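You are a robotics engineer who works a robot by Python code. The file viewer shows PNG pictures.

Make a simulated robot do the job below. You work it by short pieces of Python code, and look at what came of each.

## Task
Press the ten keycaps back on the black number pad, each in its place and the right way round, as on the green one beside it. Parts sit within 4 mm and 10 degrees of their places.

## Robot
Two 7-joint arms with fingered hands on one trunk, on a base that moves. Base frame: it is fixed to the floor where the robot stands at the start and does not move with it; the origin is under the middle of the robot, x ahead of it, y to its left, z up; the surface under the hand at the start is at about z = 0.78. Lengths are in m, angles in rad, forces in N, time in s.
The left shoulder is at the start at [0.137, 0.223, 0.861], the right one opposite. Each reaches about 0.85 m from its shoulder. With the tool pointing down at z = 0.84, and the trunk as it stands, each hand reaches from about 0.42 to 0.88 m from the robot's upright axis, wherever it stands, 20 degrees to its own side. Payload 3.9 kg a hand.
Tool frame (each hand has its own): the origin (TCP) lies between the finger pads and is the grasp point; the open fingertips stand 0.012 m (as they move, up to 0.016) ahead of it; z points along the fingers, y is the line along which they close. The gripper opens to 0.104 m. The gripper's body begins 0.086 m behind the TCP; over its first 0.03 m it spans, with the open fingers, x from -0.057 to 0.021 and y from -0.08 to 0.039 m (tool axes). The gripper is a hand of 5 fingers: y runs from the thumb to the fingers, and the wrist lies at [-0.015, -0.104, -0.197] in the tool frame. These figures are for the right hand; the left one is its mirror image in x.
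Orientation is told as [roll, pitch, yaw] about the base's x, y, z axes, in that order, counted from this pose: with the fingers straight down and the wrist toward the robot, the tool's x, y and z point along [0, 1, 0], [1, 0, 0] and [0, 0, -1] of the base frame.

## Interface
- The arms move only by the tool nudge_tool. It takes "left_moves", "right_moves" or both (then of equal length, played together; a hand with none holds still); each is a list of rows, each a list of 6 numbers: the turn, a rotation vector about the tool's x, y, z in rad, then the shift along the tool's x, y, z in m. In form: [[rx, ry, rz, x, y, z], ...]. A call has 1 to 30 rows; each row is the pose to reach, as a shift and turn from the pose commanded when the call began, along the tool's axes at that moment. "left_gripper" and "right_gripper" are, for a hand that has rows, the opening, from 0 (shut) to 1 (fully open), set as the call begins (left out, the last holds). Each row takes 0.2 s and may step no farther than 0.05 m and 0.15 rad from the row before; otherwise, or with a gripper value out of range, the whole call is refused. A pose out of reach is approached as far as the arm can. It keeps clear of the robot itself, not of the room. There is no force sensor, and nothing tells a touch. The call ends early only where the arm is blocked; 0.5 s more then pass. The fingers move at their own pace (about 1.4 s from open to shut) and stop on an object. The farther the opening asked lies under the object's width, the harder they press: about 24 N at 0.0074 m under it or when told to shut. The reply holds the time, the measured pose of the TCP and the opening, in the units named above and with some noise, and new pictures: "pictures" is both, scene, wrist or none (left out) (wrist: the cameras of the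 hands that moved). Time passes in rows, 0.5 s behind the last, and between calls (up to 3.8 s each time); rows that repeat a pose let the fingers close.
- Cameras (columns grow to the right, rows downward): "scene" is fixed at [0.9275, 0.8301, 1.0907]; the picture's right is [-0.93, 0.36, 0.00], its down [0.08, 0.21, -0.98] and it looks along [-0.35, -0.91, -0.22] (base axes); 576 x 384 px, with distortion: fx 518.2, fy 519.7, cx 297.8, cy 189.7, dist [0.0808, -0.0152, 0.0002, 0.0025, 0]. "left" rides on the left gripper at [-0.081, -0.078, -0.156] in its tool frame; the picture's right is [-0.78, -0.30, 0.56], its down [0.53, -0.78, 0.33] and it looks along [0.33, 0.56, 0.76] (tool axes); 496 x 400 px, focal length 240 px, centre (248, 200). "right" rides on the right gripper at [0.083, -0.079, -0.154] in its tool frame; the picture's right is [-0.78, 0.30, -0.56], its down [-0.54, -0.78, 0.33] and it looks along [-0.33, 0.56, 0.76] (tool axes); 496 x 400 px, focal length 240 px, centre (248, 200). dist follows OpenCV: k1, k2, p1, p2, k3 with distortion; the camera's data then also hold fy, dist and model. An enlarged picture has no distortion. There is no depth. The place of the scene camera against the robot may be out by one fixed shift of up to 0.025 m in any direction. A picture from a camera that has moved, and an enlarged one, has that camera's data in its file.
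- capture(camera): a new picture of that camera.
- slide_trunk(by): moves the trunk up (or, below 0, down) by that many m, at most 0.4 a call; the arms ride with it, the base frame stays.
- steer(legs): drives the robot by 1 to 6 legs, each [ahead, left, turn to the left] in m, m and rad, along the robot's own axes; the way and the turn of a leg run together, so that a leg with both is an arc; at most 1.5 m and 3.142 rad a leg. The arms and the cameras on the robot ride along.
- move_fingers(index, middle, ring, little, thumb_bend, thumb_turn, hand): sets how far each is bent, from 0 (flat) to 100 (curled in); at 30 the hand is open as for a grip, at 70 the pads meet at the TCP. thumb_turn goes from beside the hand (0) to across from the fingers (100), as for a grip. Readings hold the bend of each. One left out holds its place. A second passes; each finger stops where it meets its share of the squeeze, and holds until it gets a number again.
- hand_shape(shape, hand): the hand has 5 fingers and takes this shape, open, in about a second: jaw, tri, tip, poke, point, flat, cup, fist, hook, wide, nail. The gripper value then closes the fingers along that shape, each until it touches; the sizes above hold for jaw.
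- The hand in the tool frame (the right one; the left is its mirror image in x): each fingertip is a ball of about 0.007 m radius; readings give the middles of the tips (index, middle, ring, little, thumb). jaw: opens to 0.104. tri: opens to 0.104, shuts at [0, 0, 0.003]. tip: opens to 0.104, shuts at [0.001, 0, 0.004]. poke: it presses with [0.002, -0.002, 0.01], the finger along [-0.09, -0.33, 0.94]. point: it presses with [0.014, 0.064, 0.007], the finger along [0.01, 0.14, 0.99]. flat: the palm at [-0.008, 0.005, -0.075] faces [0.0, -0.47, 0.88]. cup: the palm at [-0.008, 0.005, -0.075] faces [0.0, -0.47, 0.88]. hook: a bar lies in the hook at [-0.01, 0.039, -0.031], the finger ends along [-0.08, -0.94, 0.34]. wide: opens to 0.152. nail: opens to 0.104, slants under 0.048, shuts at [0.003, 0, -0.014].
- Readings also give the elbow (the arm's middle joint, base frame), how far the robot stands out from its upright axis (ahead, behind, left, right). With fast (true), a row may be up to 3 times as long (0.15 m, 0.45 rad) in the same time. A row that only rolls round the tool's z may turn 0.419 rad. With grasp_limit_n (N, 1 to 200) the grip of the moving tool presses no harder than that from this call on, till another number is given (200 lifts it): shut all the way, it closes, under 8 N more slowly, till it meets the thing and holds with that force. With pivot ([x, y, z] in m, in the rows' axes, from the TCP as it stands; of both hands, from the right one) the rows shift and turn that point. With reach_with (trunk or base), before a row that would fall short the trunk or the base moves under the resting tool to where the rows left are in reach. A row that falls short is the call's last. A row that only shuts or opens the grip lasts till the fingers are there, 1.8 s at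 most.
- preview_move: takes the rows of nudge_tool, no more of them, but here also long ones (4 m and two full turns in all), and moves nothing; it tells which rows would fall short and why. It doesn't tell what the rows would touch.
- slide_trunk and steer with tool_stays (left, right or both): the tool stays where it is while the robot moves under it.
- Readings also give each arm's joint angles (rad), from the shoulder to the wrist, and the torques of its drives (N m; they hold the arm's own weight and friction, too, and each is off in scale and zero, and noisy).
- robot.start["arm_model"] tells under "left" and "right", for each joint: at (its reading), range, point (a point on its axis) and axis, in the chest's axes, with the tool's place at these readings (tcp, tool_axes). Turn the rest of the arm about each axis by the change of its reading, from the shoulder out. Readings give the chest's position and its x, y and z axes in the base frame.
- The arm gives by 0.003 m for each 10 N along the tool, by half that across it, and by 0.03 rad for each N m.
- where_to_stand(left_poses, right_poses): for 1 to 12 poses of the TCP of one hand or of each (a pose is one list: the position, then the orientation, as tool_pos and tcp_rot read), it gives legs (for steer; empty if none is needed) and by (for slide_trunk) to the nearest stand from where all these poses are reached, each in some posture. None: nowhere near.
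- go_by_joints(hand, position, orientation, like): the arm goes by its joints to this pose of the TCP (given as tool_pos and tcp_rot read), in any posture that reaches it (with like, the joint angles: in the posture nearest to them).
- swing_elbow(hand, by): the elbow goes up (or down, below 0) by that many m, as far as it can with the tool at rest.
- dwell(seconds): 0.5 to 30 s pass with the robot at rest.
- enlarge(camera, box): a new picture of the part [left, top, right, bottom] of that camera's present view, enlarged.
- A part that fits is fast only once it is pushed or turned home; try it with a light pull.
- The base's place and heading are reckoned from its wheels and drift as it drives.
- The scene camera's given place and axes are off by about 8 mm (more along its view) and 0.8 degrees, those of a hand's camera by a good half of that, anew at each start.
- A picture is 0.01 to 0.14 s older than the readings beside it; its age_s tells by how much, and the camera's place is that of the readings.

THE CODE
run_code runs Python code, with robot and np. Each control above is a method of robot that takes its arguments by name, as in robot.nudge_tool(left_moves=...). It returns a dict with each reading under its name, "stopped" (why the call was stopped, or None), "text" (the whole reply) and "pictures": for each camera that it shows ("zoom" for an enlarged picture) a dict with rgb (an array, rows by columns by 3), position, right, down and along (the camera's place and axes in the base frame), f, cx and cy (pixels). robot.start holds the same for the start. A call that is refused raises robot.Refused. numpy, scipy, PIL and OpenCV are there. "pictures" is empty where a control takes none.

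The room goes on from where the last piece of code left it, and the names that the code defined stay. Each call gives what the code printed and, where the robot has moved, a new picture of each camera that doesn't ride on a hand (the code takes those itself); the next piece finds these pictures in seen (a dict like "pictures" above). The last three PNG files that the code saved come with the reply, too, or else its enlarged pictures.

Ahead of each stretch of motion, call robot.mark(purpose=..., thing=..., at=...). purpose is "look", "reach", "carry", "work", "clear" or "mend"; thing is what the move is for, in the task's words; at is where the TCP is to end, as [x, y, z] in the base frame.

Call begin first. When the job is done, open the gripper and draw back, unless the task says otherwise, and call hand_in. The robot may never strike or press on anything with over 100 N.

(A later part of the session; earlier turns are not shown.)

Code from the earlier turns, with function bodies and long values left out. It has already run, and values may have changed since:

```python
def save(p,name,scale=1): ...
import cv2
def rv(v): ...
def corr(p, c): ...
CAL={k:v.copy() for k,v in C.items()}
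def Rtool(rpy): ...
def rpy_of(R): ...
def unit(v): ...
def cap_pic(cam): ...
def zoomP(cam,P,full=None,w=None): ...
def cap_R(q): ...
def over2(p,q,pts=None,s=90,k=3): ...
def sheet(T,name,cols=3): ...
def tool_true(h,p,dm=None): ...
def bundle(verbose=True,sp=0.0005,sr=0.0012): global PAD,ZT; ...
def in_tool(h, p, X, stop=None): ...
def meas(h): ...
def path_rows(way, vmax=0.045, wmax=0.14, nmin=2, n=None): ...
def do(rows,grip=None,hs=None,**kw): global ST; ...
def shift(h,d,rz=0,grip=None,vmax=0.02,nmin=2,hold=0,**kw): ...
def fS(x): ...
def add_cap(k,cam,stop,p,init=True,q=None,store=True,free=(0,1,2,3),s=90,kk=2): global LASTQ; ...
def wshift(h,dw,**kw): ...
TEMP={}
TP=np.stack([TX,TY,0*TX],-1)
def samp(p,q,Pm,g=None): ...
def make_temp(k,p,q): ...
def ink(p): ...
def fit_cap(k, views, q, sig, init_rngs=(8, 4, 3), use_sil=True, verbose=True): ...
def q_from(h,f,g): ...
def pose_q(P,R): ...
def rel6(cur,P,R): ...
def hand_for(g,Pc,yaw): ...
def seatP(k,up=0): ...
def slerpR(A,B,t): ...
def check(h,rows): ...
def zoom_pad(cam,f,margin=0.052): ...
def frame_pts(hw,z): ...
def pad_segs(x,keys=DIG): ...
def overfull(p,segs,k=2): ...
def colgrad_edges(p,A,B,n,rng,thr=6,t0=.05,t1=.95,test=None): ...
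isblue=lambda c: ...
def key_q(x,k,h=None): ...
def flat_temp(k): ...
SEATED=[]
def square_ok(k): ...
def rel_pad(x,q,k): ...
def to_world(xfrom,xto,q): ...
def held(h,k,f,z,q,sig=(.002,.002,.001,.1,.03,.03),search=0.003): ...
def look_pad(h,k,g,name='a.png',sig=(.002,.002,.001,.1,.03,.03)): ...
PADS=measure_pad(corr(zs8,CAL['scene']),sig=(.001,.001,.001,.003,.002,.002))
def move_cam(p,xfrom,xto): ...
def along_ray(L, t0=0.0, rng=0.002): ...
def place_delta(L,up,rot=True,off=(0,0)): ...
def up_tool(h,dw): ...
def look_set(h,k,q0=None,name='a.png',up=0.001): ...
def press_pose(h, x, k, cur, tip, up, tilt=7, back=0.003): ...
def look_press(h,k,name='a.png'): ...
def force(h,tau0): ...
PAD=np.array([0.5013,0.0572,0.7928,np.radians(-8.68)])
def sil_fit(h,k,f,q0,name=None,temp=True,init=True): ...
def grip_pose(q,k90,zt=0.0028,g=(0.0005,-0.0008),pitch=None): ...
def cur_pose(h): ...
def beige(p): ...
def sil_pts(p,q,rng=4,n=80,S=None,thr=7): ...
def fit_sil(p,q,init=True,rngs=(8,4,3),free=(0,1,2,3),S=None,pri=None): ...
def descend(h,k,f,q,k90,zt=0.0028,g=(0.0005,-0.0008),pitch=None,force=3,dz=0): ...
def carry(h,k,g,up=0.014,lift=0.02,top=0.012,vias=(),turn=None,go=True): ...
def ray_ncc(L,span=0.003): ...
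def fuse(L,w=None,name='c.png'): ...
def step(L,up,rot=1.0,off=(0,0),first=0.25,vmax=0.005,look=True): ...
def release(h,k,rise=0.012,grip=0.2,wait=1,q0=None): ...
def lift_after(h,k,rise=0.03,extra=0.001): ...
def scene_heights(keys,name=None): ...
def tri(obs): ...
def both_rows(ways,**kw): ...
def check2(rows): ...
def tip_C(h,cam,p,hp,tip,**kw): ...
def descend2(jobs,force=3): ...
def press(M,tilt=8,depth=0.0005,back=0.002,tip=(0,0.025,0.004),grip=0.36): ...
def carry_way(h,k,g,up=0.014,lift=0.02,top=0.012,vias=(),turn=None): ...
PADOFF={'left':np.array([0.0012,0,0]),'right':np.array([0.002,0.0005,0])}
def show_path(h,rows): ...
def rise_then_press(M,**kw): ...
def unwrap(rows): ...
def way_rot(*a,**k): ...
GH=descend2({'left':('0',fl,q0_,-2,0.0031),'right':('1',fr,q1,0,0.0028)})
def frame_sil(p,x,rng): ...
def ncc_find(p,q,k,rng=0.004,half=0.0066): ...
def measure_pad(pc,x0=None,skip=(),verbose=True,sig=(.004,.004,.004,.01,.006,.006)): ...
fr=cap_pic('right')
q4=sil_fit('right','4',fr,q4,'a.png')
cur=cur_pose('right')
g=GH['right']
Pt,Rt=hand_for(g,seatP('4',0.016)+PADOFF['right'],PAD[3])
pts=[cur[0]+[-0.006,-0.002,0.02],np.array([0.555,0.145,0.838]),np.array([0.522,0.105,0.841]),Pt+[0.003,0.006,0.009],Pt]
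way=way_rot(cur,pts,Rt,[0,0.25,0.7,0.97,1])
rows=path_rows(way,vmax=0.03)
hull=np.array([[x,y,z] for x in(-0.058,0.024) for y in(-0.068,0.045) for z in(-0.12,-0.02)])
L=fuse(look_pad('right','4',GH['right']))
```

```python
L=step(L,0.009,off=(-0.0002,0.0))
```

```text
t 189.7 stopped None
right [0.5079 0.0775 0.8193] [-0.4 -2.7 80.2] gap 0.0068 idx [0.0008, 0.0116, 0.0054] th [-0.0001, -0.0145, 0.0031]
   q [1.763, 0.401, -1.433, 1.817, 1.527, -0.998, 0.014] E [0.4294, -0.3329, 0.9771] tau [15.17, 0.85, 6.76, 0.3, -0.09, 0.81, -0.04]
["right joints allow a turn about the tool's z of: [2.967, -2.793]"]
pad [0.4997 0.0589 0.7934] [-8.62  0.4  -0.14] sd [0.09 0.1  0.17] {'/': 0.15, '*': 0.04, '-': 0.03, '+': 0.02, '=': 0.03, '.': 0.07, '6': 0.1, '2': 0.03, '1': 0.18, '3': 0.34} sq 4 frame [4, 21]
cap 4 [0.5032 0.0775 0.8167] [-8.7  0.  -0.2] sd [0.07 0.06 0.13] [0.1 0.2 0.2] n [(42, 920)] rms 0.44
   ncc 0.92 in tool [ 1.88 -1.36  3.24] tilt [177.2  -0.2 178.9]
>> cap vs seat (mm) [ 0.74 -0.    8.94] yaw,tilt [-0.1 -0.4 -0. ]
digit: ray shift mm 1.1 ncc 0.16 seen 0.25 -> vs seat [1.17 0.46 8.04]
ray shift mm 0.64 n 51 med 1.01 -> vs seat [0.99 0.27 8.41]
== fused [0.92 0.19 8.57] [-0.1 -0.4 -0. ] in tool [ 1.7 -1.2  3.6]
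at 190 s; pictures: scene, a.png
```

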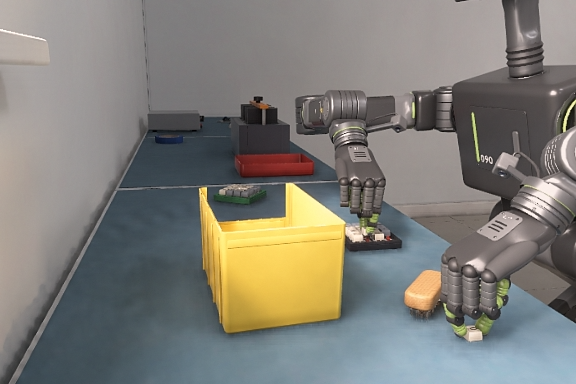

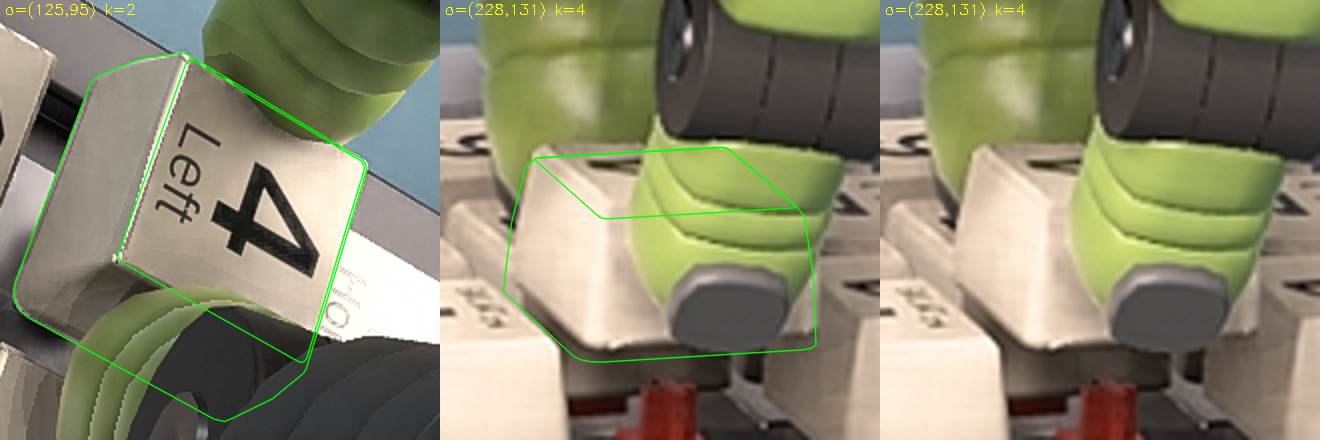

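```python
def ray_try(L,ts,name='a.png'):
    o=corr(L['z'],CAL[L['h']])['position']; u=unit(L['q'][:3]-o); ps_=move_cam(corr(L['zs'],CAL['scene']),PADS,L['x']); T=[]
    for t in ts:
        q=L['q'].copy(); q[:3]+=u*t; print(t,(rel_pad(L['x'],q,L['k'])[0]*1e3).round(2)); T.append(over2(ps_,q,None,s=48,k=6))
    sheet(T,name,len(T))
def ray_set(L,t):
    o=corr(L['z'],CAL[L['h']])['position']; u=unit(L['q'][:3]-o); L['q']=L['q'].copy(); L['q'][:3]+=u*t
    P,R=tool_true(L['h'],L['f']); L['g']=(R.T@(L['q'][:3]-P),R.T@cap_R(L['q'])); L['d'],L['a']=rel_pad(L['x'],L['q'],L['k']); print('== set',(L['d']*1e3).round(2),'in tool',(L['g'][0]*1e3).round(1)); return L
ray_try(L,[-0.001,-0.0016,-0.0022])
save(L['zs'],'b.png',2)
```

```text
-0.001 [ 0.52 -0.23  9.39]
-0.0016 [ 0.28 -0.48  9.88]
-0.0022 [ 0.05 -0.74 10.37]
at 190 s; pictures: a.png, b.png
```

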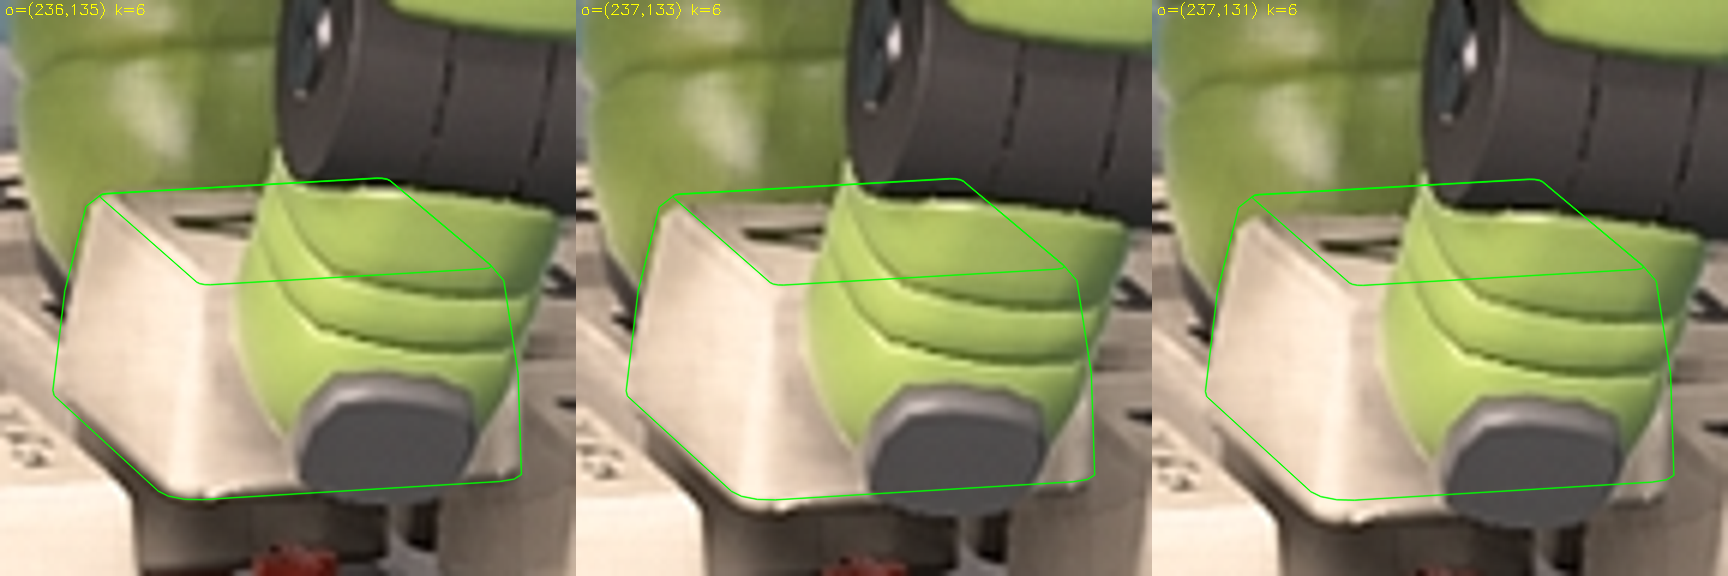

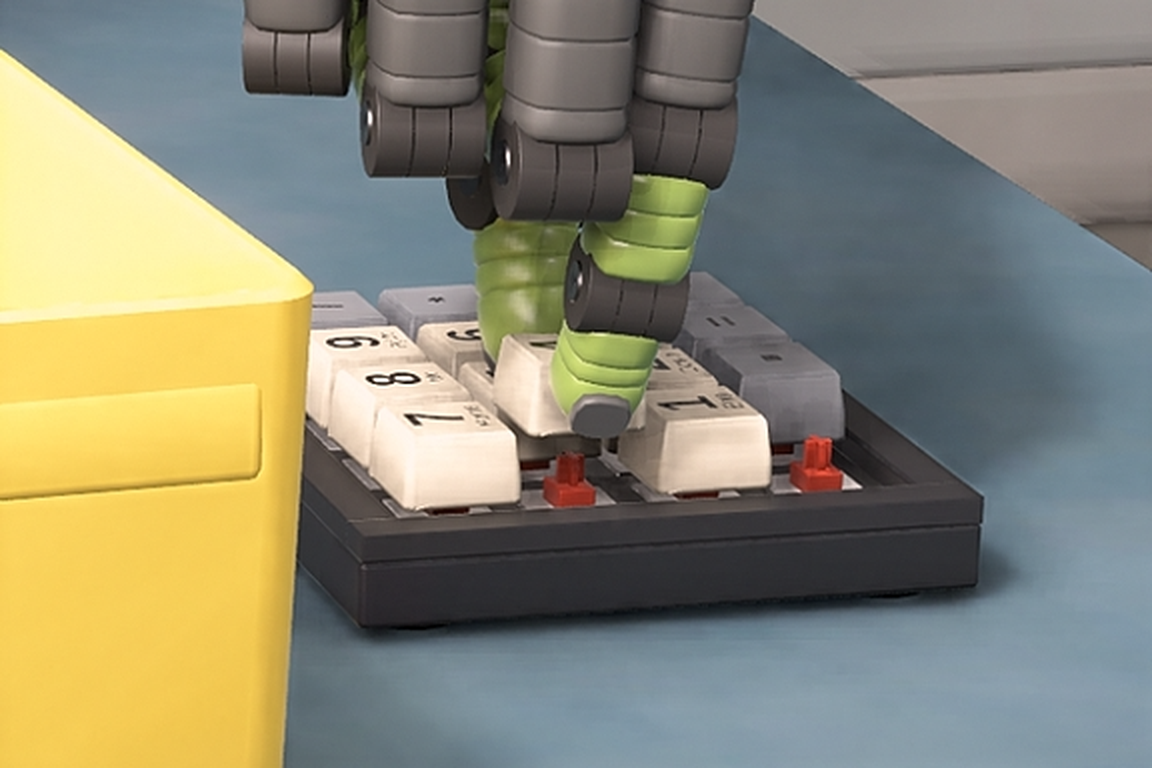

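```python
L=ray_set(L,-0.001)
step(L,0.0068,off=(-0.00005,0.0),rot=0.0,first=0.4,look=False)
L=look_pad('right','4',L['g']); ray_try(L,[0,-0.0006,-0.0012])
```

```text
== set [ 0.52 -0.23  9.39] in tool [ 2.1 -1.6  2.8]
t 190.5 stopped None
right [0.5047 0.0761 0.818 ] [-0.3 -2.6 80.1] gap 0.0068 idx [0.0008, 0.0116, 0.0054] th [-0.0001, -0.0145, 0.0031]
   q [1.759, 0.4, -1.436, 1.819, 1.522, -0.997, 0.016] E [0.4334, -0.3304, 0.9774] tau [15.22, -0.73, 6.84, 0.66, -0.05, 0.8, 0.05]
["right joints allow a turn about the tool's z of: [2.967, -2.793]"]
pad [0.5006 0.0571 0.7934] [-8.57  0.33 -0.16] sd [0.08 0.08 0.15] {'/': 0.15, '*': 0.01, '-': 0.04, '+': 0.02, '=': 0.02, '.': 0.05, '6': 0.1, '2': 0.03, '1': 0.18, '3': 0.34} sq 3 frame [5, 20]
cap 4 [0.5036 0.0759 0.8144] [-8.7 -0.1 -0.3] sd [0.07 0.06 0.13] [0.1 0.2 0.1] n [(46, 920)] rms 0.43
   ncc 0.92 in tool [ 1.88 -1.36  3.22] tilt [177.2  -0.1 178.9]
>> cap vs seat (mm) [0.29 0.1  6.63] yaw,tilt [-0.1 -0.4 -0.1]
0 [0.29 0.1  6.63]
-0.0006 [ 0.05 -0.15  7.12]
-0.0012 [-0.19 -0.4   7.61]
at 190 s; pictures: scene, a.png
```

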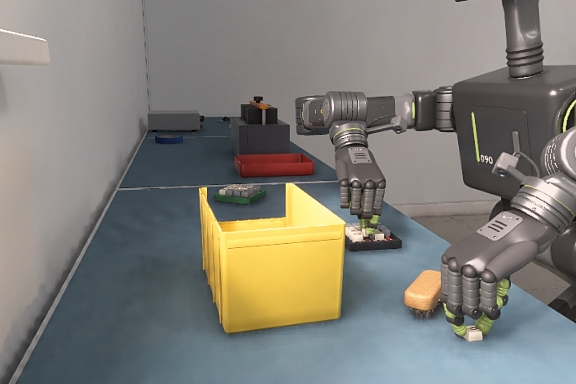

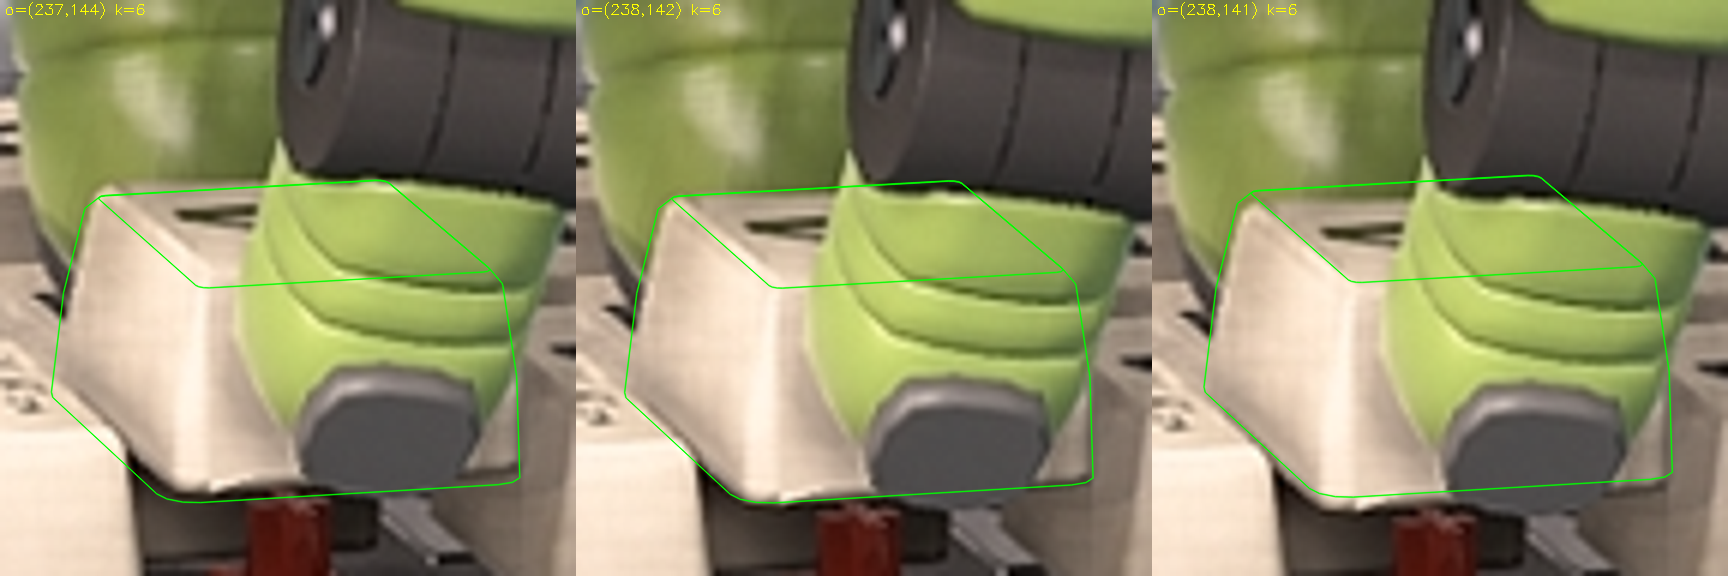

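```python
robot.mark(purpose='clear',thing='keycap 4',at=[0.505,0.076,0.818])
do({'right':np.zeros((1,6))},{'right':0.19}); M=look_set('right','4'); ray_ncc(M)
```

```text
t 192.0 stopped None
right [0.5046 0.0763 0.8181] [-0.3 -2.6 80.1] gap 0.023 idx [-0.0002, 0.0166, 0.0043] th [0.0003, -0.0211, 0.0027]
   q [1.759, 0.4, -1.436, 1.819, 1.522, -0.997, 0.016] E [0.4308, -0.3357, 0.9749] tau [15.32, 0.55, 7.12, 0.26, -0.09, 0.67, -0.03]
["right joints allow a turn about the tool's z of: [2.967, -2.793]"]
pad [0.5006 0.057  0.7934] [-8.62  0.21 -0.06] sd [0.09 0.1  0.19] {'/': 0.14, '*': 0.05, '-': 0.08, '+': 0.02, '=': 0.05, '.': 0.07, '6': 0.02, '9': 0.15, '2': 0.01, '1': 0.22, '3': 0.35} sq 3 frame [26]
cap 4 [0.5045 0.0764 0.8069] [-8.7  0.5 -0.4] sd [0.09 0.07 0.18] [0.1 0.3 0.2] n [(59, 931)] rms 0.56
>> ncc 0.95 cap vs seat (mm) [ 0.98  0.77 -0.84] yaw,tilt [-0.1  0.3 -0.3]
digit: ray shift mm -2.4 ncc 0.94 seen 0.36 -> vs seat [ 0.06 -0.21  1.14]
at 192 s; pictures: scene, a.png
```

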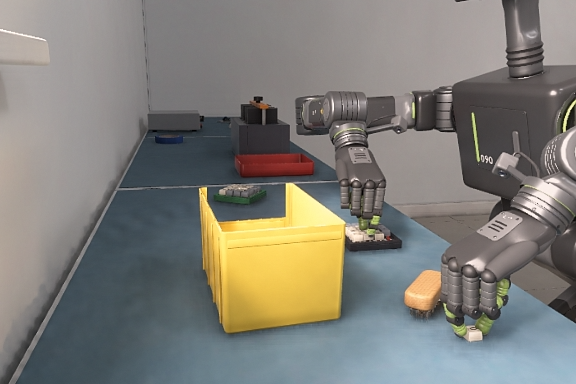

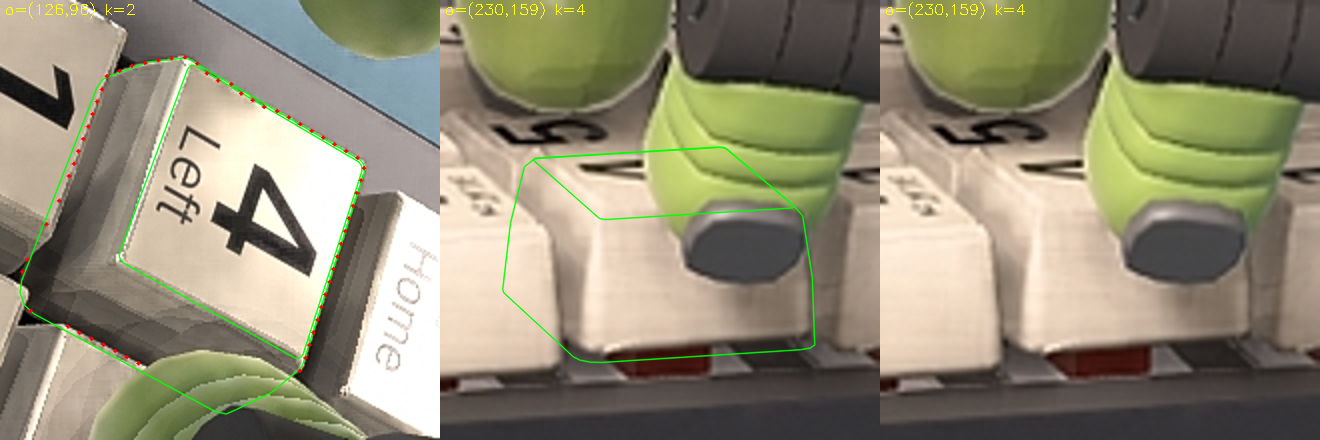

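```python
rise_then_press(M,tilt=10)
```

```text
t 193.0 stopped None
right [0.5055 0.0764 0.8234] [-0.5 -2.6 80.1] gap 0.0183 idx [-0.0002, 0.0166, 0.0043] th [0.0005, -0.0183, 0.0032]
   q [1.768, 0.4, -1.426, 1.82, 1.532, -1.007, 0.017] E [0.4295, -0.3299, 0.9806] tau [15.6, -0.22, 7.24, 0.09, 0.03, 0.78, -0.03]
["right joints allow a turn about the tool's z of: [2.967, -2.793]"]
pad [0.5017 0.0578 0.7925] [-8.57  0.28 -0.12] sd [0.08 0.09 0.17] {'/': 0.14, '*': 0.03, '-': 0.04, '+': 0.01, '=': 0.03, '.': 0.07, '6': 0.08, '2': 0.02, '1': 0.19, '3': 0.34} sq 4 frame [26]
t 195.2 stopped None
right [0.501  0.0512 0.8183] [-0.3  9.2 80.2] gap 0.0357 idx [0.0004, 0.0237, 0.0031] th [-0.0002, -0.0255, 0.0035]
   q [1.845, 0.353, -1.482, 1.773, 1.595, -1.175, 0.024] E [0.4343, -0.3209, 1.0025] tau [12.3, 0.56, 4.13, -0.34, -0.22, -0.22, -0.11]
["right joints allow a turn about the tool's z of: [2.793, -2.094]"]
pad [0.5002 0.0572 0.7938] [-8.56  0.25 -0.15] sd [0.1  0.11 0.23] {'-': 0.05, '+': 0.03, '=': 0.01, '.': 0.06, '5': 0.06, '6': 0.06, '2': 0.02, '8': 0.09, '1': 0.2, '3': 0.34} sq 4 frame [5, 21]
index ball vs seat [-0.8 -1.3  4.3] force [ 0.5 -2.2 -7.7]
at 195 s; pictures: scene, b.png
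```

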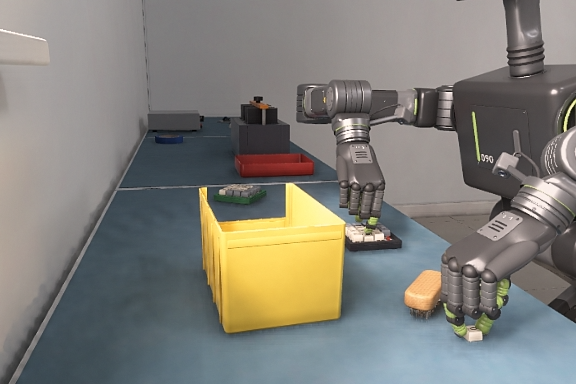

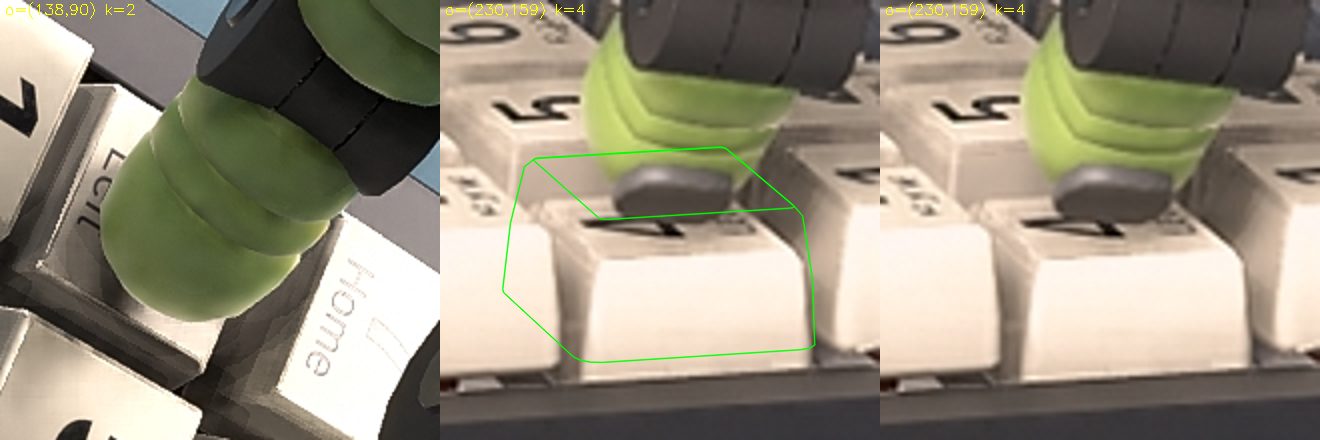

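```python
def key_depth(k,lo=-0.005,hi=0.002):
    zs_=zoomP('scene',seatP(k,0.0)); ps_=corr(zs_,CAL['scene']); q=key_q(PADS,k); g=ps_['rgb'][...,0].astype(float)
    v=cap_R(q).T@(q[:3]-ps_['position']); yy,xx=np.mgrid[-20:21,-20:21]; dv=unit(v[:2]); s1=(yy*dv[0]+xx*dv[1]); s2=(-yy*dv[1]+xx*dv[0]); K=np.exp(-s1**2/(2*6.5**2)-s2**2/(2*2.**2))
    Tm=cv2.filter2D(TEMP[k].astype(np.float32),-1,(K/K.sum()).astype(np.float32),borderType=cv2.BORDER_REPLICATE); sel=cv2.dilate((Tm<0.85).astype(np.uint8),np.ones((9,9)))>0; sel[1::2]=False; sel[:,1::2]=False
    sel&=TP[...,1]>-0.0005
    o=sorted([(np.corrcoef(samp(ps_,q,TP[sel]+[-0.0004,0,dz],g),Tm[sel])[0,1],dz) for dz in np.arange(lo,hi,0.0001)])[-1]; print('depth',round(o[1]*1e3,1),round(o[0],2))
    q2=q.copy(); q2[2]+=o[1]; sheet([over2(ps_,q2,None,s=55,k=5)],'a.png',1)
key_depth('4')
```

```text
depth -3.0 0.75
at 195 s; pictures: a.png
```

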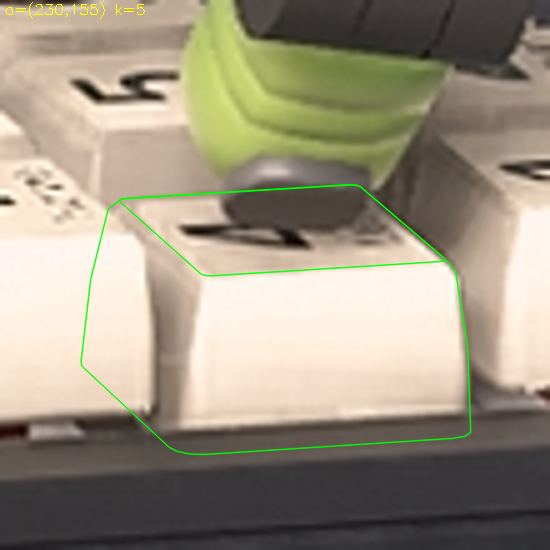

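```python
tau0=np.array([15.6, -0.22, 7.24, 0.09, 0.03, 0.78, -0.03])
robot.mark(purpose='work',thing='keycap 4',at=[0.501,0.051,0.817])
wshift('right',[0,0,-0.0016]); print(force('right',tau0).round(1)); key_depth('4')
```

```text
t 196.2 stopped None
right [0.5009 0.0509 0.8186] [-0.3  9.1 80.2] gap 0.0346 idx [0.0002, 0.0243, 0.0035] th [-0.0002, -0.0255, 0.0035]
   q [1.843, 0.354, -1.48, 1.773, 1.595, -1.173, 0.024] E [0.4343, -0.3209, 1.0025] tau [11.05, 0.64, 3.24, -0.31, -0.18, -0.28, -0.14]
["right joints allow a turn about the tool's z of: [2.793, -2.094]"]
[  0.4  -1.6 -10.3]
depth -3.0 0.72
at 196 s; pictures: scene, a.png
```

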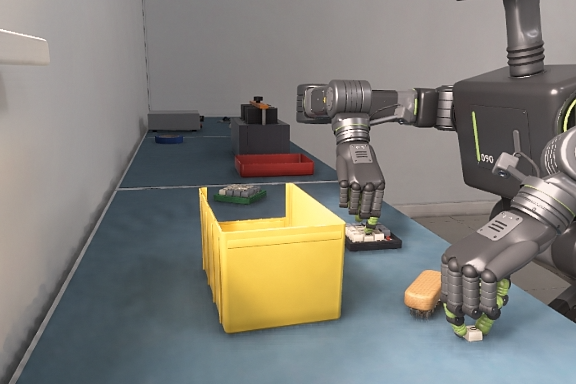

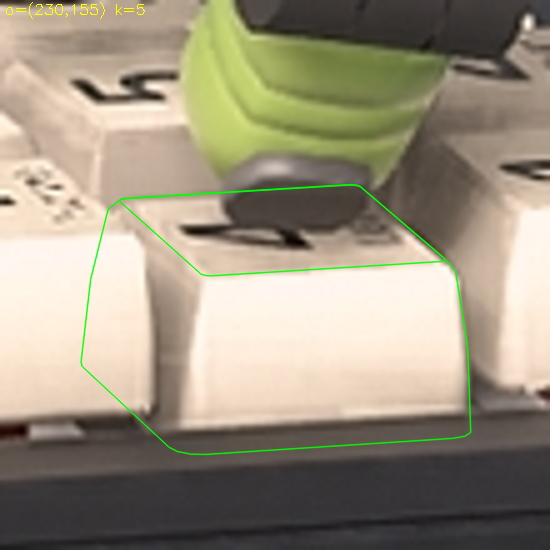

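```python
SEATED.append('4'); cur=cur_pose('right'); Pe=cur[0]+[0.0,-0.03,0.045]
robot.mark(purpose='clear',thing='keycap 4',at=Pe.round(3).tolist())
way=[rel6(cur,cur[0]+[0,-0.001,0.018],cur[1]),rel6(cur,Pe,Rtool([0,np.radians(6),np.radians(72)]))]
do({'right':path_rows(way,vmax=0.02)})
scene_heights(['1','2','3','4','5','6','7','8','9'],'c.png')
```

```text
t 197.6 stopped None
right [0.5004 0.0205 0.8612] [ 0.1  6.8 72. ] gap 0.0358 idx [0.0, 0.027, 0.0053] th [-0.0002, -0.0255, 0.0035]
   q [1.92, 0.469, -1.438, 1.868, 1.621, -1.19, 0.166] E [0.4234, -0.3553, 1.0228] tau [15.11, 0.33, 7.16, -0.83, -0.07, 0.5, -0.1]
["right joints allow a turn about the tool's z of: [2.967, -2.793]"]
{'1': 'dz -0.1 dx -0.4 (0.94)', '2': 'dz 0.0 dx -0.2 (0.93)', '3': 'dz 0.0 dx -0.4 (0.96)', '4': 'dz 0.0 dx -0.2 (0.97)', '5': 'dz 0.0 dx -0.2 (0.95)', '6': 'dz 0.0 dx -0.4 (0.96)', '7': 'dz 0.1 dx -0.2 (0.95)', '8': 'dz 0.0 dx -0.4 (0.94)', '9': 'dz 0.0 dx -0.2 (0.94)'}
at 198 s; pictures: scene, c.png
```

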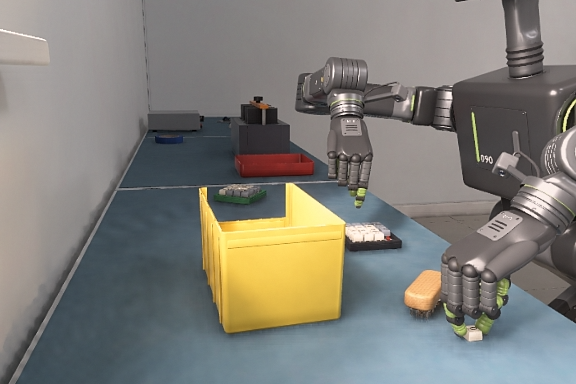

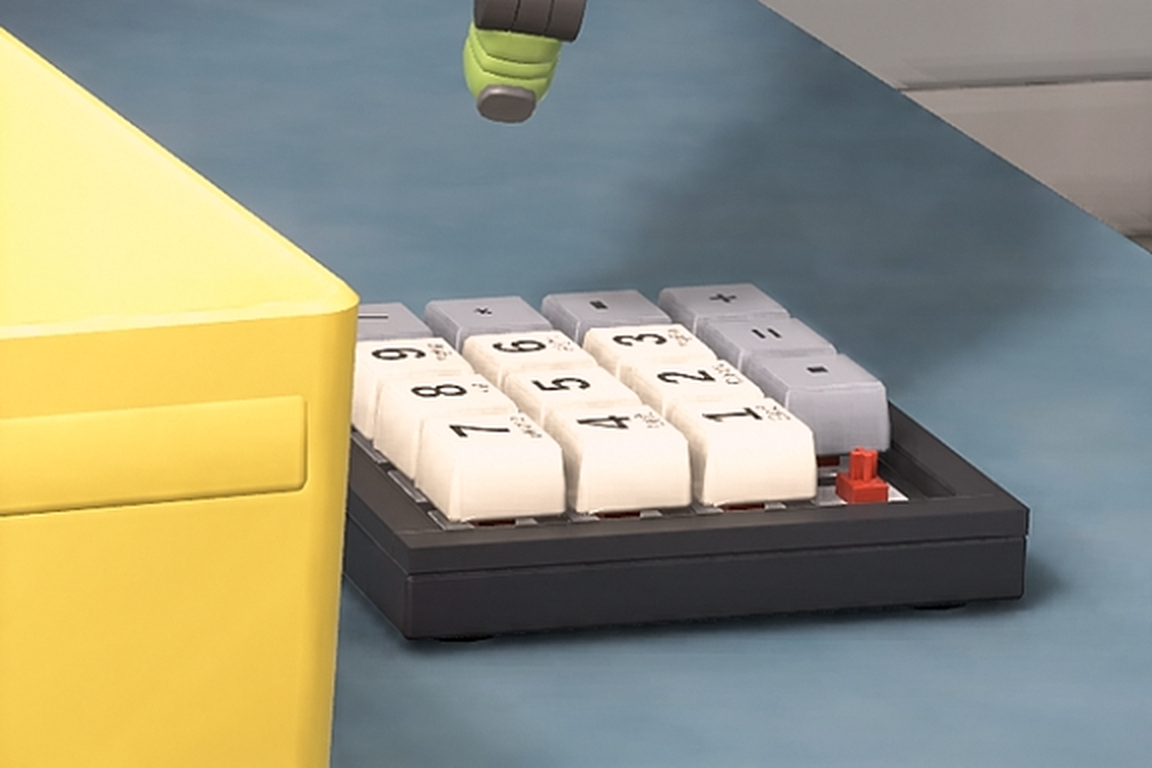

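```python
fl=cap_pic('left'); qp=q_from('left',fl,GH['left']); z=zoomP('left',qp[:3],fl)
TEMP0_old=TEMP['0'].copy(); TEMP['0']=np.roll(TEMP['0'],-3,0)
q0n,gl,im=held('left','0',fl,z,qp,sig=(.003,.003,.002,.1,.02,.02),search=0.004); GH['left']=gl
sheet([im,cv2.cvtColor(cv2.resize((TEMP['0']*255).astype(np.uint8),(440,440)),cv2.COLOR_GRAY2RGB)],'a.png',2)
cl=cur_pose('left'); Pt,Rt=hand_for(gl,seatP('0',0.017)+PADOFF['left'],PAD[3]); print(Pt,np.degrees(rpy_of(Rt)))
pts=[cl[0]+[-0.002,0,0.03],np.array([0.52,0.35,0.872]),np.array([0.49,0.25,0.878]),np.array([0.472,0.15,0.858]),Pt+[0,0.008,0.010],Pt]
wl=way_rot(cl,pts,Rt,[0,0.16,0.5,0.82,0.985,1],-np.pi)
rl=path_rows(wl,vmax=0.04); n=len(rl); print(n)
cr=cur_pose('right'); Pr=np.array([0.52,-0.27,0.92]); wr=way_rot(cr,[cr[0]+[0.003,-0.1,0.035],Pr],Rtool([0,0,np.radians(30)]),[0.35,1])
rr=path_rows(wr,vmax=0.035); print(len(rr)); rr=np.vstack([rr]+[rr[-1:]]*(n-len(rr)))
rows={'left':rl,'right':rr}; check2(rows); show_path('left',rl); show_path('right',rr)
```

```text
cap 0 [0.5426 0.3892 0.7918] [173.4   0.3  -1.2] sd [0.12 0.1  0.21] [0.2 0.2 0.3] n [(40, 872)] rms 0.56
   ncc 0.94 in tool [ 1.38 -0.02  2.6 ] tilt [-179.8    2.6  -89.6]
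[0.468  0.0831 0.8267] [  0.2021  -2.6051 171.7014]
32
11
Traceback (most recent call last):
  File "code140", line 11, in <module>
    rows={'left':rl,'right':rr}; check2(rows); show_path('left',rl); show_path('right',rr)
                                 ~~~~~~^^^^^^
  File "code68", line 6, in check2
    t=robot.preview_move(**{h+'_moves':[list(map(float,x)) for x in v] for h,v in rows.items()})['text']; t=[l for l in t.split('\n') if 'fingertips at' not in l]; print('preview',t,[len(v) for v in rows.values()]); return 'every row' in t[0]
      ~~~~~~~~~~~~~~~~~~^^^^^^^^^^^^^^^^^^^^^^^^^^^^^^^^^^^^^^^^^^^^^^^^^^^^^^^^^^^^^^^^^^^^^^^^
Refused: the rows must be a list of 1 to 30 entries
at 198 s; pictures: a.png
```

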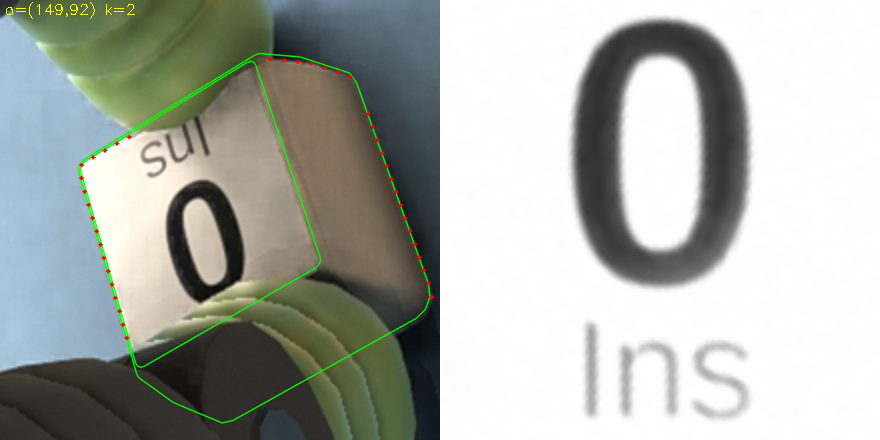

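```python
pts=[cl[0]+[-0.002,0,0.028],np.array([0.522,0.352,0.872]),np.array([0.49,0.25,0.878]),np.array([0.472,0.14,0.856]),Pt]
wl=way_rot(cl,pts,Rt,[0.015,0.22,0.52,0.84,1],-np.pi)
rl=path_rows(wl,vmax=0.04,wmax=0.142); n=len(rl); print(n)
rr=path_rows(wr,vmax=0.03); print(len(rr)); rr=np.vstack([rr]+[rr[-1:]]*(n-len(rr)))
rows={'left':rl,'right':rr}; check2(rows); show_path('left',rl); show_path('right',rr)
print([round(np.degrees(rpy_of(cl[1]@rv(r[:3]))[2])) for r in rl])
```

```text
28
12
preview ['every row is in reach'] [28, 28]
left [(0.541, 0.388, 0.799), (0.538, 0.387, 0.832), (0.531, 0.375, 0.857), (0.524, 0.356, 0.871), (0.516, 0.335, 0.874), (0.506, 0.308, 0.876), (0.497, 0.277, 0.878), (0.49, 0.248, 0.878), (0.484, 0.22, 0.876), (0.479, 0.192, 0.87), (0.475, 0.164, 0.863), (0.472, 0.136, 0.855), (0.469, 0.108, 0.842), (0.468, 0.086, 0.828)]
right [(0.501, 0.015, 0.863), (0.502, -0.03, 0.882), (0.504, -0.088, 0.897), (0.508, -0.15, 0.906), (0.514, -0.212, 0.913), (0.519, -0.264, 0.919), (0.52, -0.27, 0.92), (0.52, -0.27, 0.92), (0.52, -0.27, 0.92), (0.52, -0.27, 0.92), (0.52, -0.27, 0.92), (0.52, -0.27, 0.92), (0.52, -0.27, 0.92), (0.52, -0.27, 0.92)]
[-7, -8, -12, -18, -26, -35, -43, -50, -58, -65, -72, -80, -87, -95, -102, -110, -117, -124, -132, -139, -147, -154, -161, -169, -176, 177, 173, 172]
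at 198 s; pictures: scene
```

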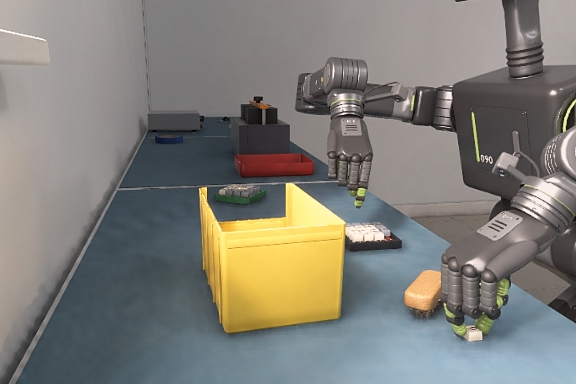

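```python
robot.mark(purpose='carry',thing='keycap 0',at=[0.467,0.082,0.816])
do(rows)
L=fuse(look_pad('left','0',GH['left']))
```

```text
t 204.3 stopped None
left [0.4692 0.0828 0.8261] [ -0.3  -2.5 172. ] gap 0.0095 idx [-0.0013, 0.0113, 0.0035] th [-0.0002, -0.0145, 0.0033]
   q [1.934, 0.36, -1.649, 1.51, 2.278, -1.895, -2.046] E [0.4343, 0.319, 1.0243] tau [15.62, -0.17, 6.79, 0.27, 0.44, -0.39, 0.35]
right [ 0.5194 -0.2716  0.9191] [ 0.2  0.1 29.9] gap 0.0358 idx [0.0, 0.027, 0.0053] th [-0.0002, -0.0255, 0.0035]
   q [1.986, 1.292, -1.325, 2.077, 1.625, -1.281, 0.305] E [0.2266, -0.5325, 1.0157] tau [9.84, -1.93, 6.47, -1.29, -0.23, 0.68, 0.07]
["left joints allow a turn about the tool's z of: [1.047, -5.411]", "right joints allow a turn about the tool's z of: [2.967, -3.142]"]
pad [0.5022 0.0568 0.7936] [-8.46  0.2   0.18] sd [0.17 0.26 0.39] {'/': 0.13, '*': 0.2, '5': 0.14, '6': 0.02, '9': 0.06, '8': 0.04, '7': 0.14, '4': 0.06} sq 0 frame [21, 13]
cap 0 [0.4706 0.0811 0.823 ] [-8.2  0.6  0.4] sd [0.13 0.1  0.21] [0.2 0.2 0.3] n [(47, 816)] rms 0.58
   ncc 0.94 in tool [ 1.36 -0.18  2.87] tilt [-179.7    2.2  -89.9]
>> cap vs seat (mm) [ 3.18  0.42 14.89] yaw,tilt [0.3 0.4 0.2]
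digit: ray shift mm -0.1 ncc 0.88 seen 0.78 -> vs seat [ 3.22  0.46 14.97]
ray shift mm 0.24 n 72 med 0.5 -> vs seat [ 3.08  0.32 14.69]
== fused [ 3.18  0.42 14.88] [0.3 0.4 0.2] in tool [ 1.4 -0.2  2.9]
at 204 s; pictures: scene, a.png
```

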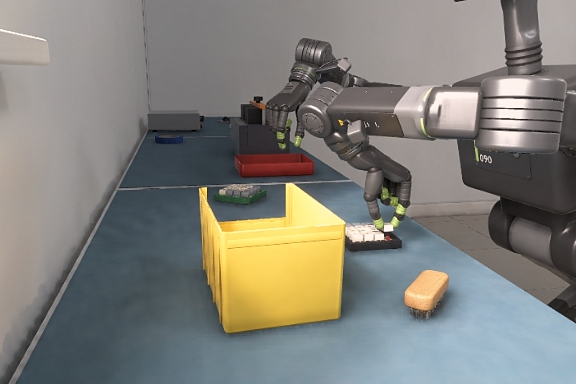

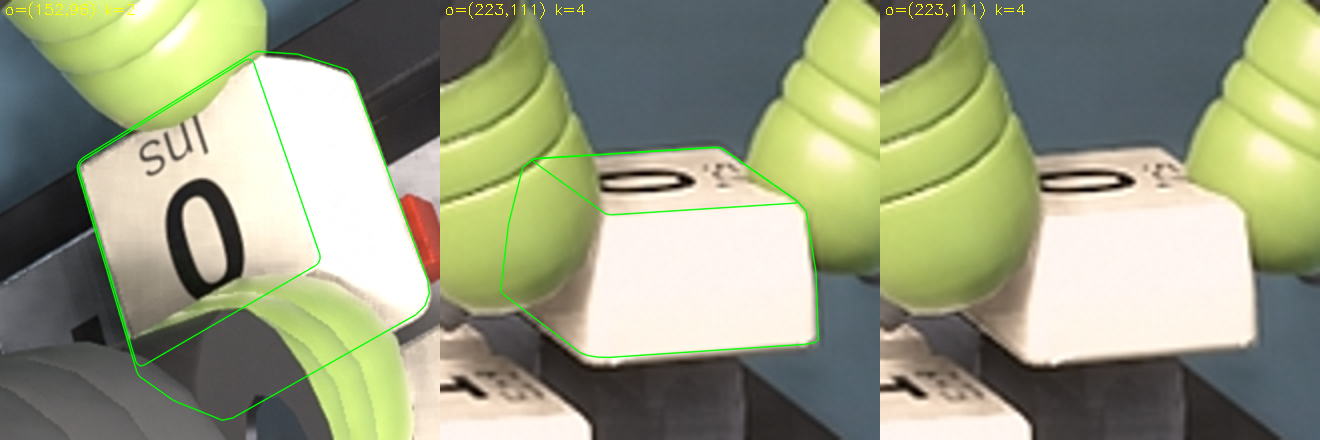

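```python
L=step(L,0.0102,off=(0.0,0.0002),first=0.2)
save(L['zp'],'b.png',2)
```

```text
t 205.3 stopped None
left [0.465  0.0819 0.8207] [  0.2  -2.1 171.5] gap 0.0095 idx [-0.0013, 0.0113, 0.0035] th [-0.0002, -0.0145, 0.0033]
   q [1.948, 0.367, -1.67, 1.536, 2.283, -1.868, -2.054] E [0.4319, 0.3239, 1.0281] tau [15.58, -0.89, 6.78, -0.22, 0.49, -0.38, 0.41]
["left joints allow a turn about the tool's z of: [1.047, -5.411]"]
pad [0.5028 0.0565 0.7933] [-8.47  0.24  0.09] sd [0.16 0.27 0.37] {'/': 0.14, '*': 0.21, '5': 0.13, '6': 0.04, '9': 0.05, '8': 0.05, '7': 0.18, '1': 0.22, '4': 0.09} sq 0 frame [18, 12]
cap 0 [0.4677 0.0801 0.8178] [-9.1  0.3  0.9] sd [0.13 0.1  0.22] [0.2 0.2 0.3] n [(46, 750)] rms 0.51
   ncc 0.94 in tool [ 1.39 -0.18  2.92] tilt [-179.6    1.5  -89.5]
>> cap vs seat (mm) [-0.18 -0.78 10.06] yaw,tilt [-0.6  0.   0.8]
digit: ray shift mm -0.2 ncc 0.85 seen 0.77 -> vs seat [-0.1  -0.7  10.22]
ray shift mm 0.22 n 73 med 0.49 -> vs seat [-0.27 -0.88  9.88]
== fused [-0.15 -0.75 10.12] [-0.6  0.   0.8] in tool [ 1.4 -0.2  2.9]
at 205 s; pictures: scene, a.png, b.png
```

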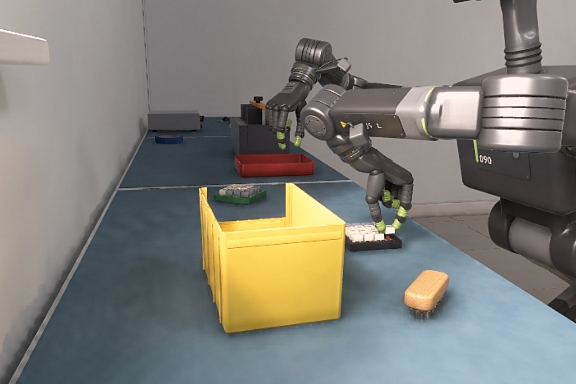

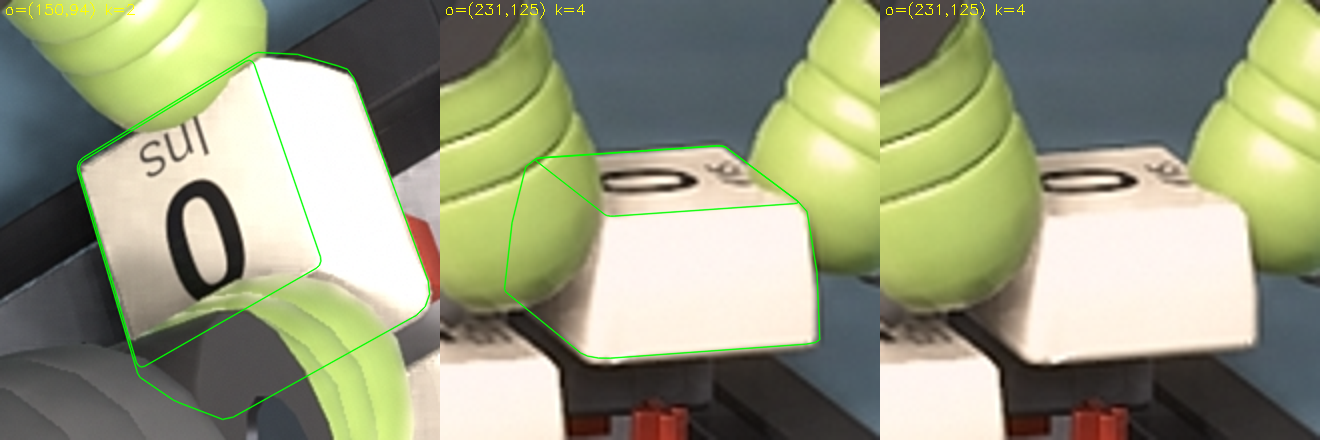

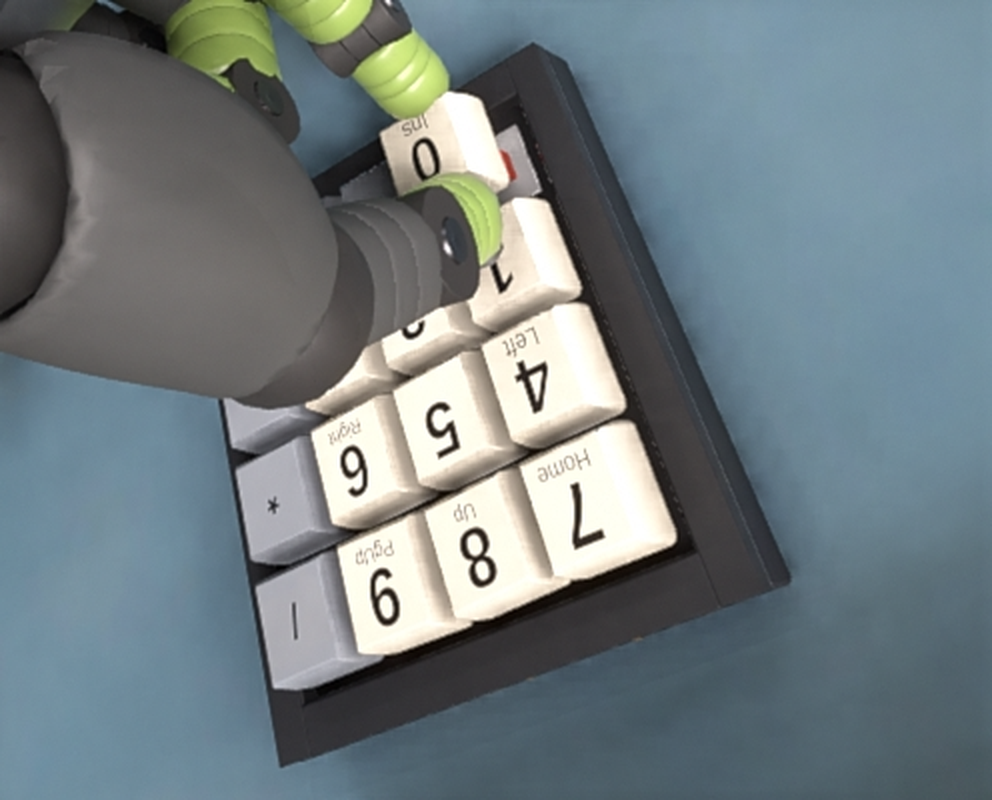

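```python
L=step(L,0.0072,off=(-0.0002,0.0002),rot=0.5,first=0.3)
```

```text
t 206.2 stopped None
left [0.4661 0.0825 0.8193] [  0.3  -1.8 172. ] gap 0.0094 idx [-0.0013, 0.0113, 0.0035] th [-0.0002, -0.0145, 0.0033]
   q [1.944, 0.375, -1.669, 1.545, 2.276, -1.859, -2.049] E [0.4318, 0.3242, 1.0274] tau [15.36, -0.41, 6.4, -0.47, 0.39, -0.37, 0.29]
["left joints allow a turn about the tool's z of: [1.222, -5.411]"]
pad [0.5013 0.0585 0.7945] [-8.51  0.5  -0.03] sd [0.06 0.14 0.19] {'/': 0.18, '*': 0.19, '5': 0.08, '6': 0.05, '9': 0.15, '8': 0.18, '7': 0.2, '4': 0.17} sq 0 frame [30, 8, 12]
cap 0 [0.4655 0.0824 0.8164] [-8.   0.  -0.5] sd [0.13 0.1  0.22] [0.2 0.2 0.3] n [(47, 866)] rms 0.67
   ncc 0.94 in tool [1.5  0.03 3.15] tilt [-179.8    2.5  -90. ]
>> cap vs seat (mm) [-0.83 -0.52  7.39] yaw,tilt [ 0.5 -0.5 -0.5]
digit: ray shift mm -1.2 ncc 0.8 seen 0.75 -> vs seat [-0.35  0.01  8.35]
ray shift mm -0.75 n 70 med 0.24 -> vs seat [-0.53 -0.19  7.99]
== fused [-0.4  -0.05  8.24] [ 0.5 -0.5 -0.5] in tool [ 1.  -0.4  2.3]
at 206 s; pictures: scene, a.png
```

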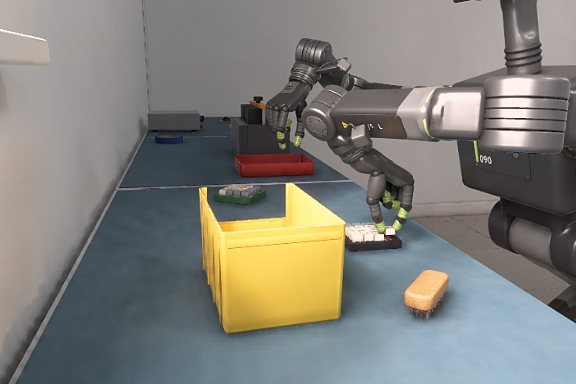

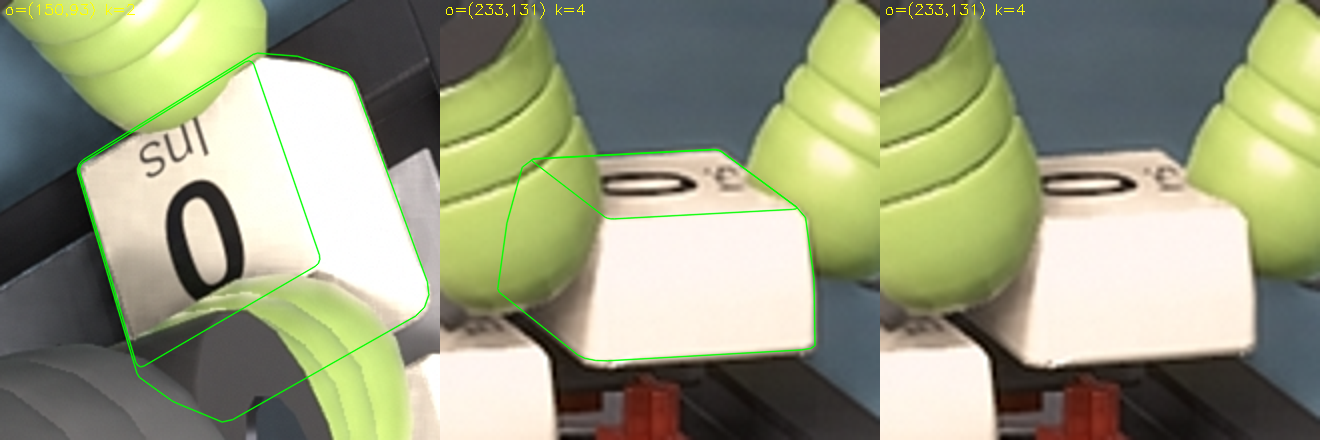

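```python
L=step(L,0.0066,off=(-0.00025,0.0),rot=0.0,first=0.5)
```

```text
t 207.0 stopped None
left [0.4673 0.083  0.8168] [  0.3  -1.8 172. ] gap 0.0096 idx [-0.0013, 0.0113, 0.0035] th [-0.0002, -0.0145, 0.0033]
   q [1.941, 0.375, -1.67, 1.543, 2.272, -1.857, -2.051] E [0.4341, 0.3215, 1.0263] tau [15.89, 0.0, 6.52, 0.15, 0.39, -0.37, 0.3]
["left joints allow a turn about the tool's z of: [1.222, -5.411]"]
pad [0.5023 0.0584 0.7944] [-8.6   0.4  -0.09] sd [0.06 0.14 0.19] {'/': 0.19, '*': 0.18, '5': 0.08, '6': 0.06, '9': 0.15, '8': 0.17, '7': 0.2, '4': 0.19} sq 0 frame [30, 8, 13]
cap 0 [0.4669 0.0827 0.8141] [-8.7 -0.1 -0. ] sd [0.16 0.12 0.27] [0.2 0.2 0.3] n [(47, 754)] rms 0.54
   ncc 0.94 in tool [1.57 0.08 3.16] tilt [-179.9    1.9  -89.4]
>> cap vs seat (mm) [-0.51 -0.2   5.32] yaw,tilt [-0.1 -0.5  0.1]
digit: ray shift mm -1.1 ncc 0.83 seen 0.78 -> vs seat [-0.07  0.28  6.2 ]
ray shift mm -0.66 n 73 med 0.25 -> vs seat [-0.25  0.09  5.85]
== fused [-0.12  0.23  6.1 ] [-0.1 -0.5  0.1] in tool [ 1.1 -0.3  2.4]
at 207 s; pictures: scene, a.png
```

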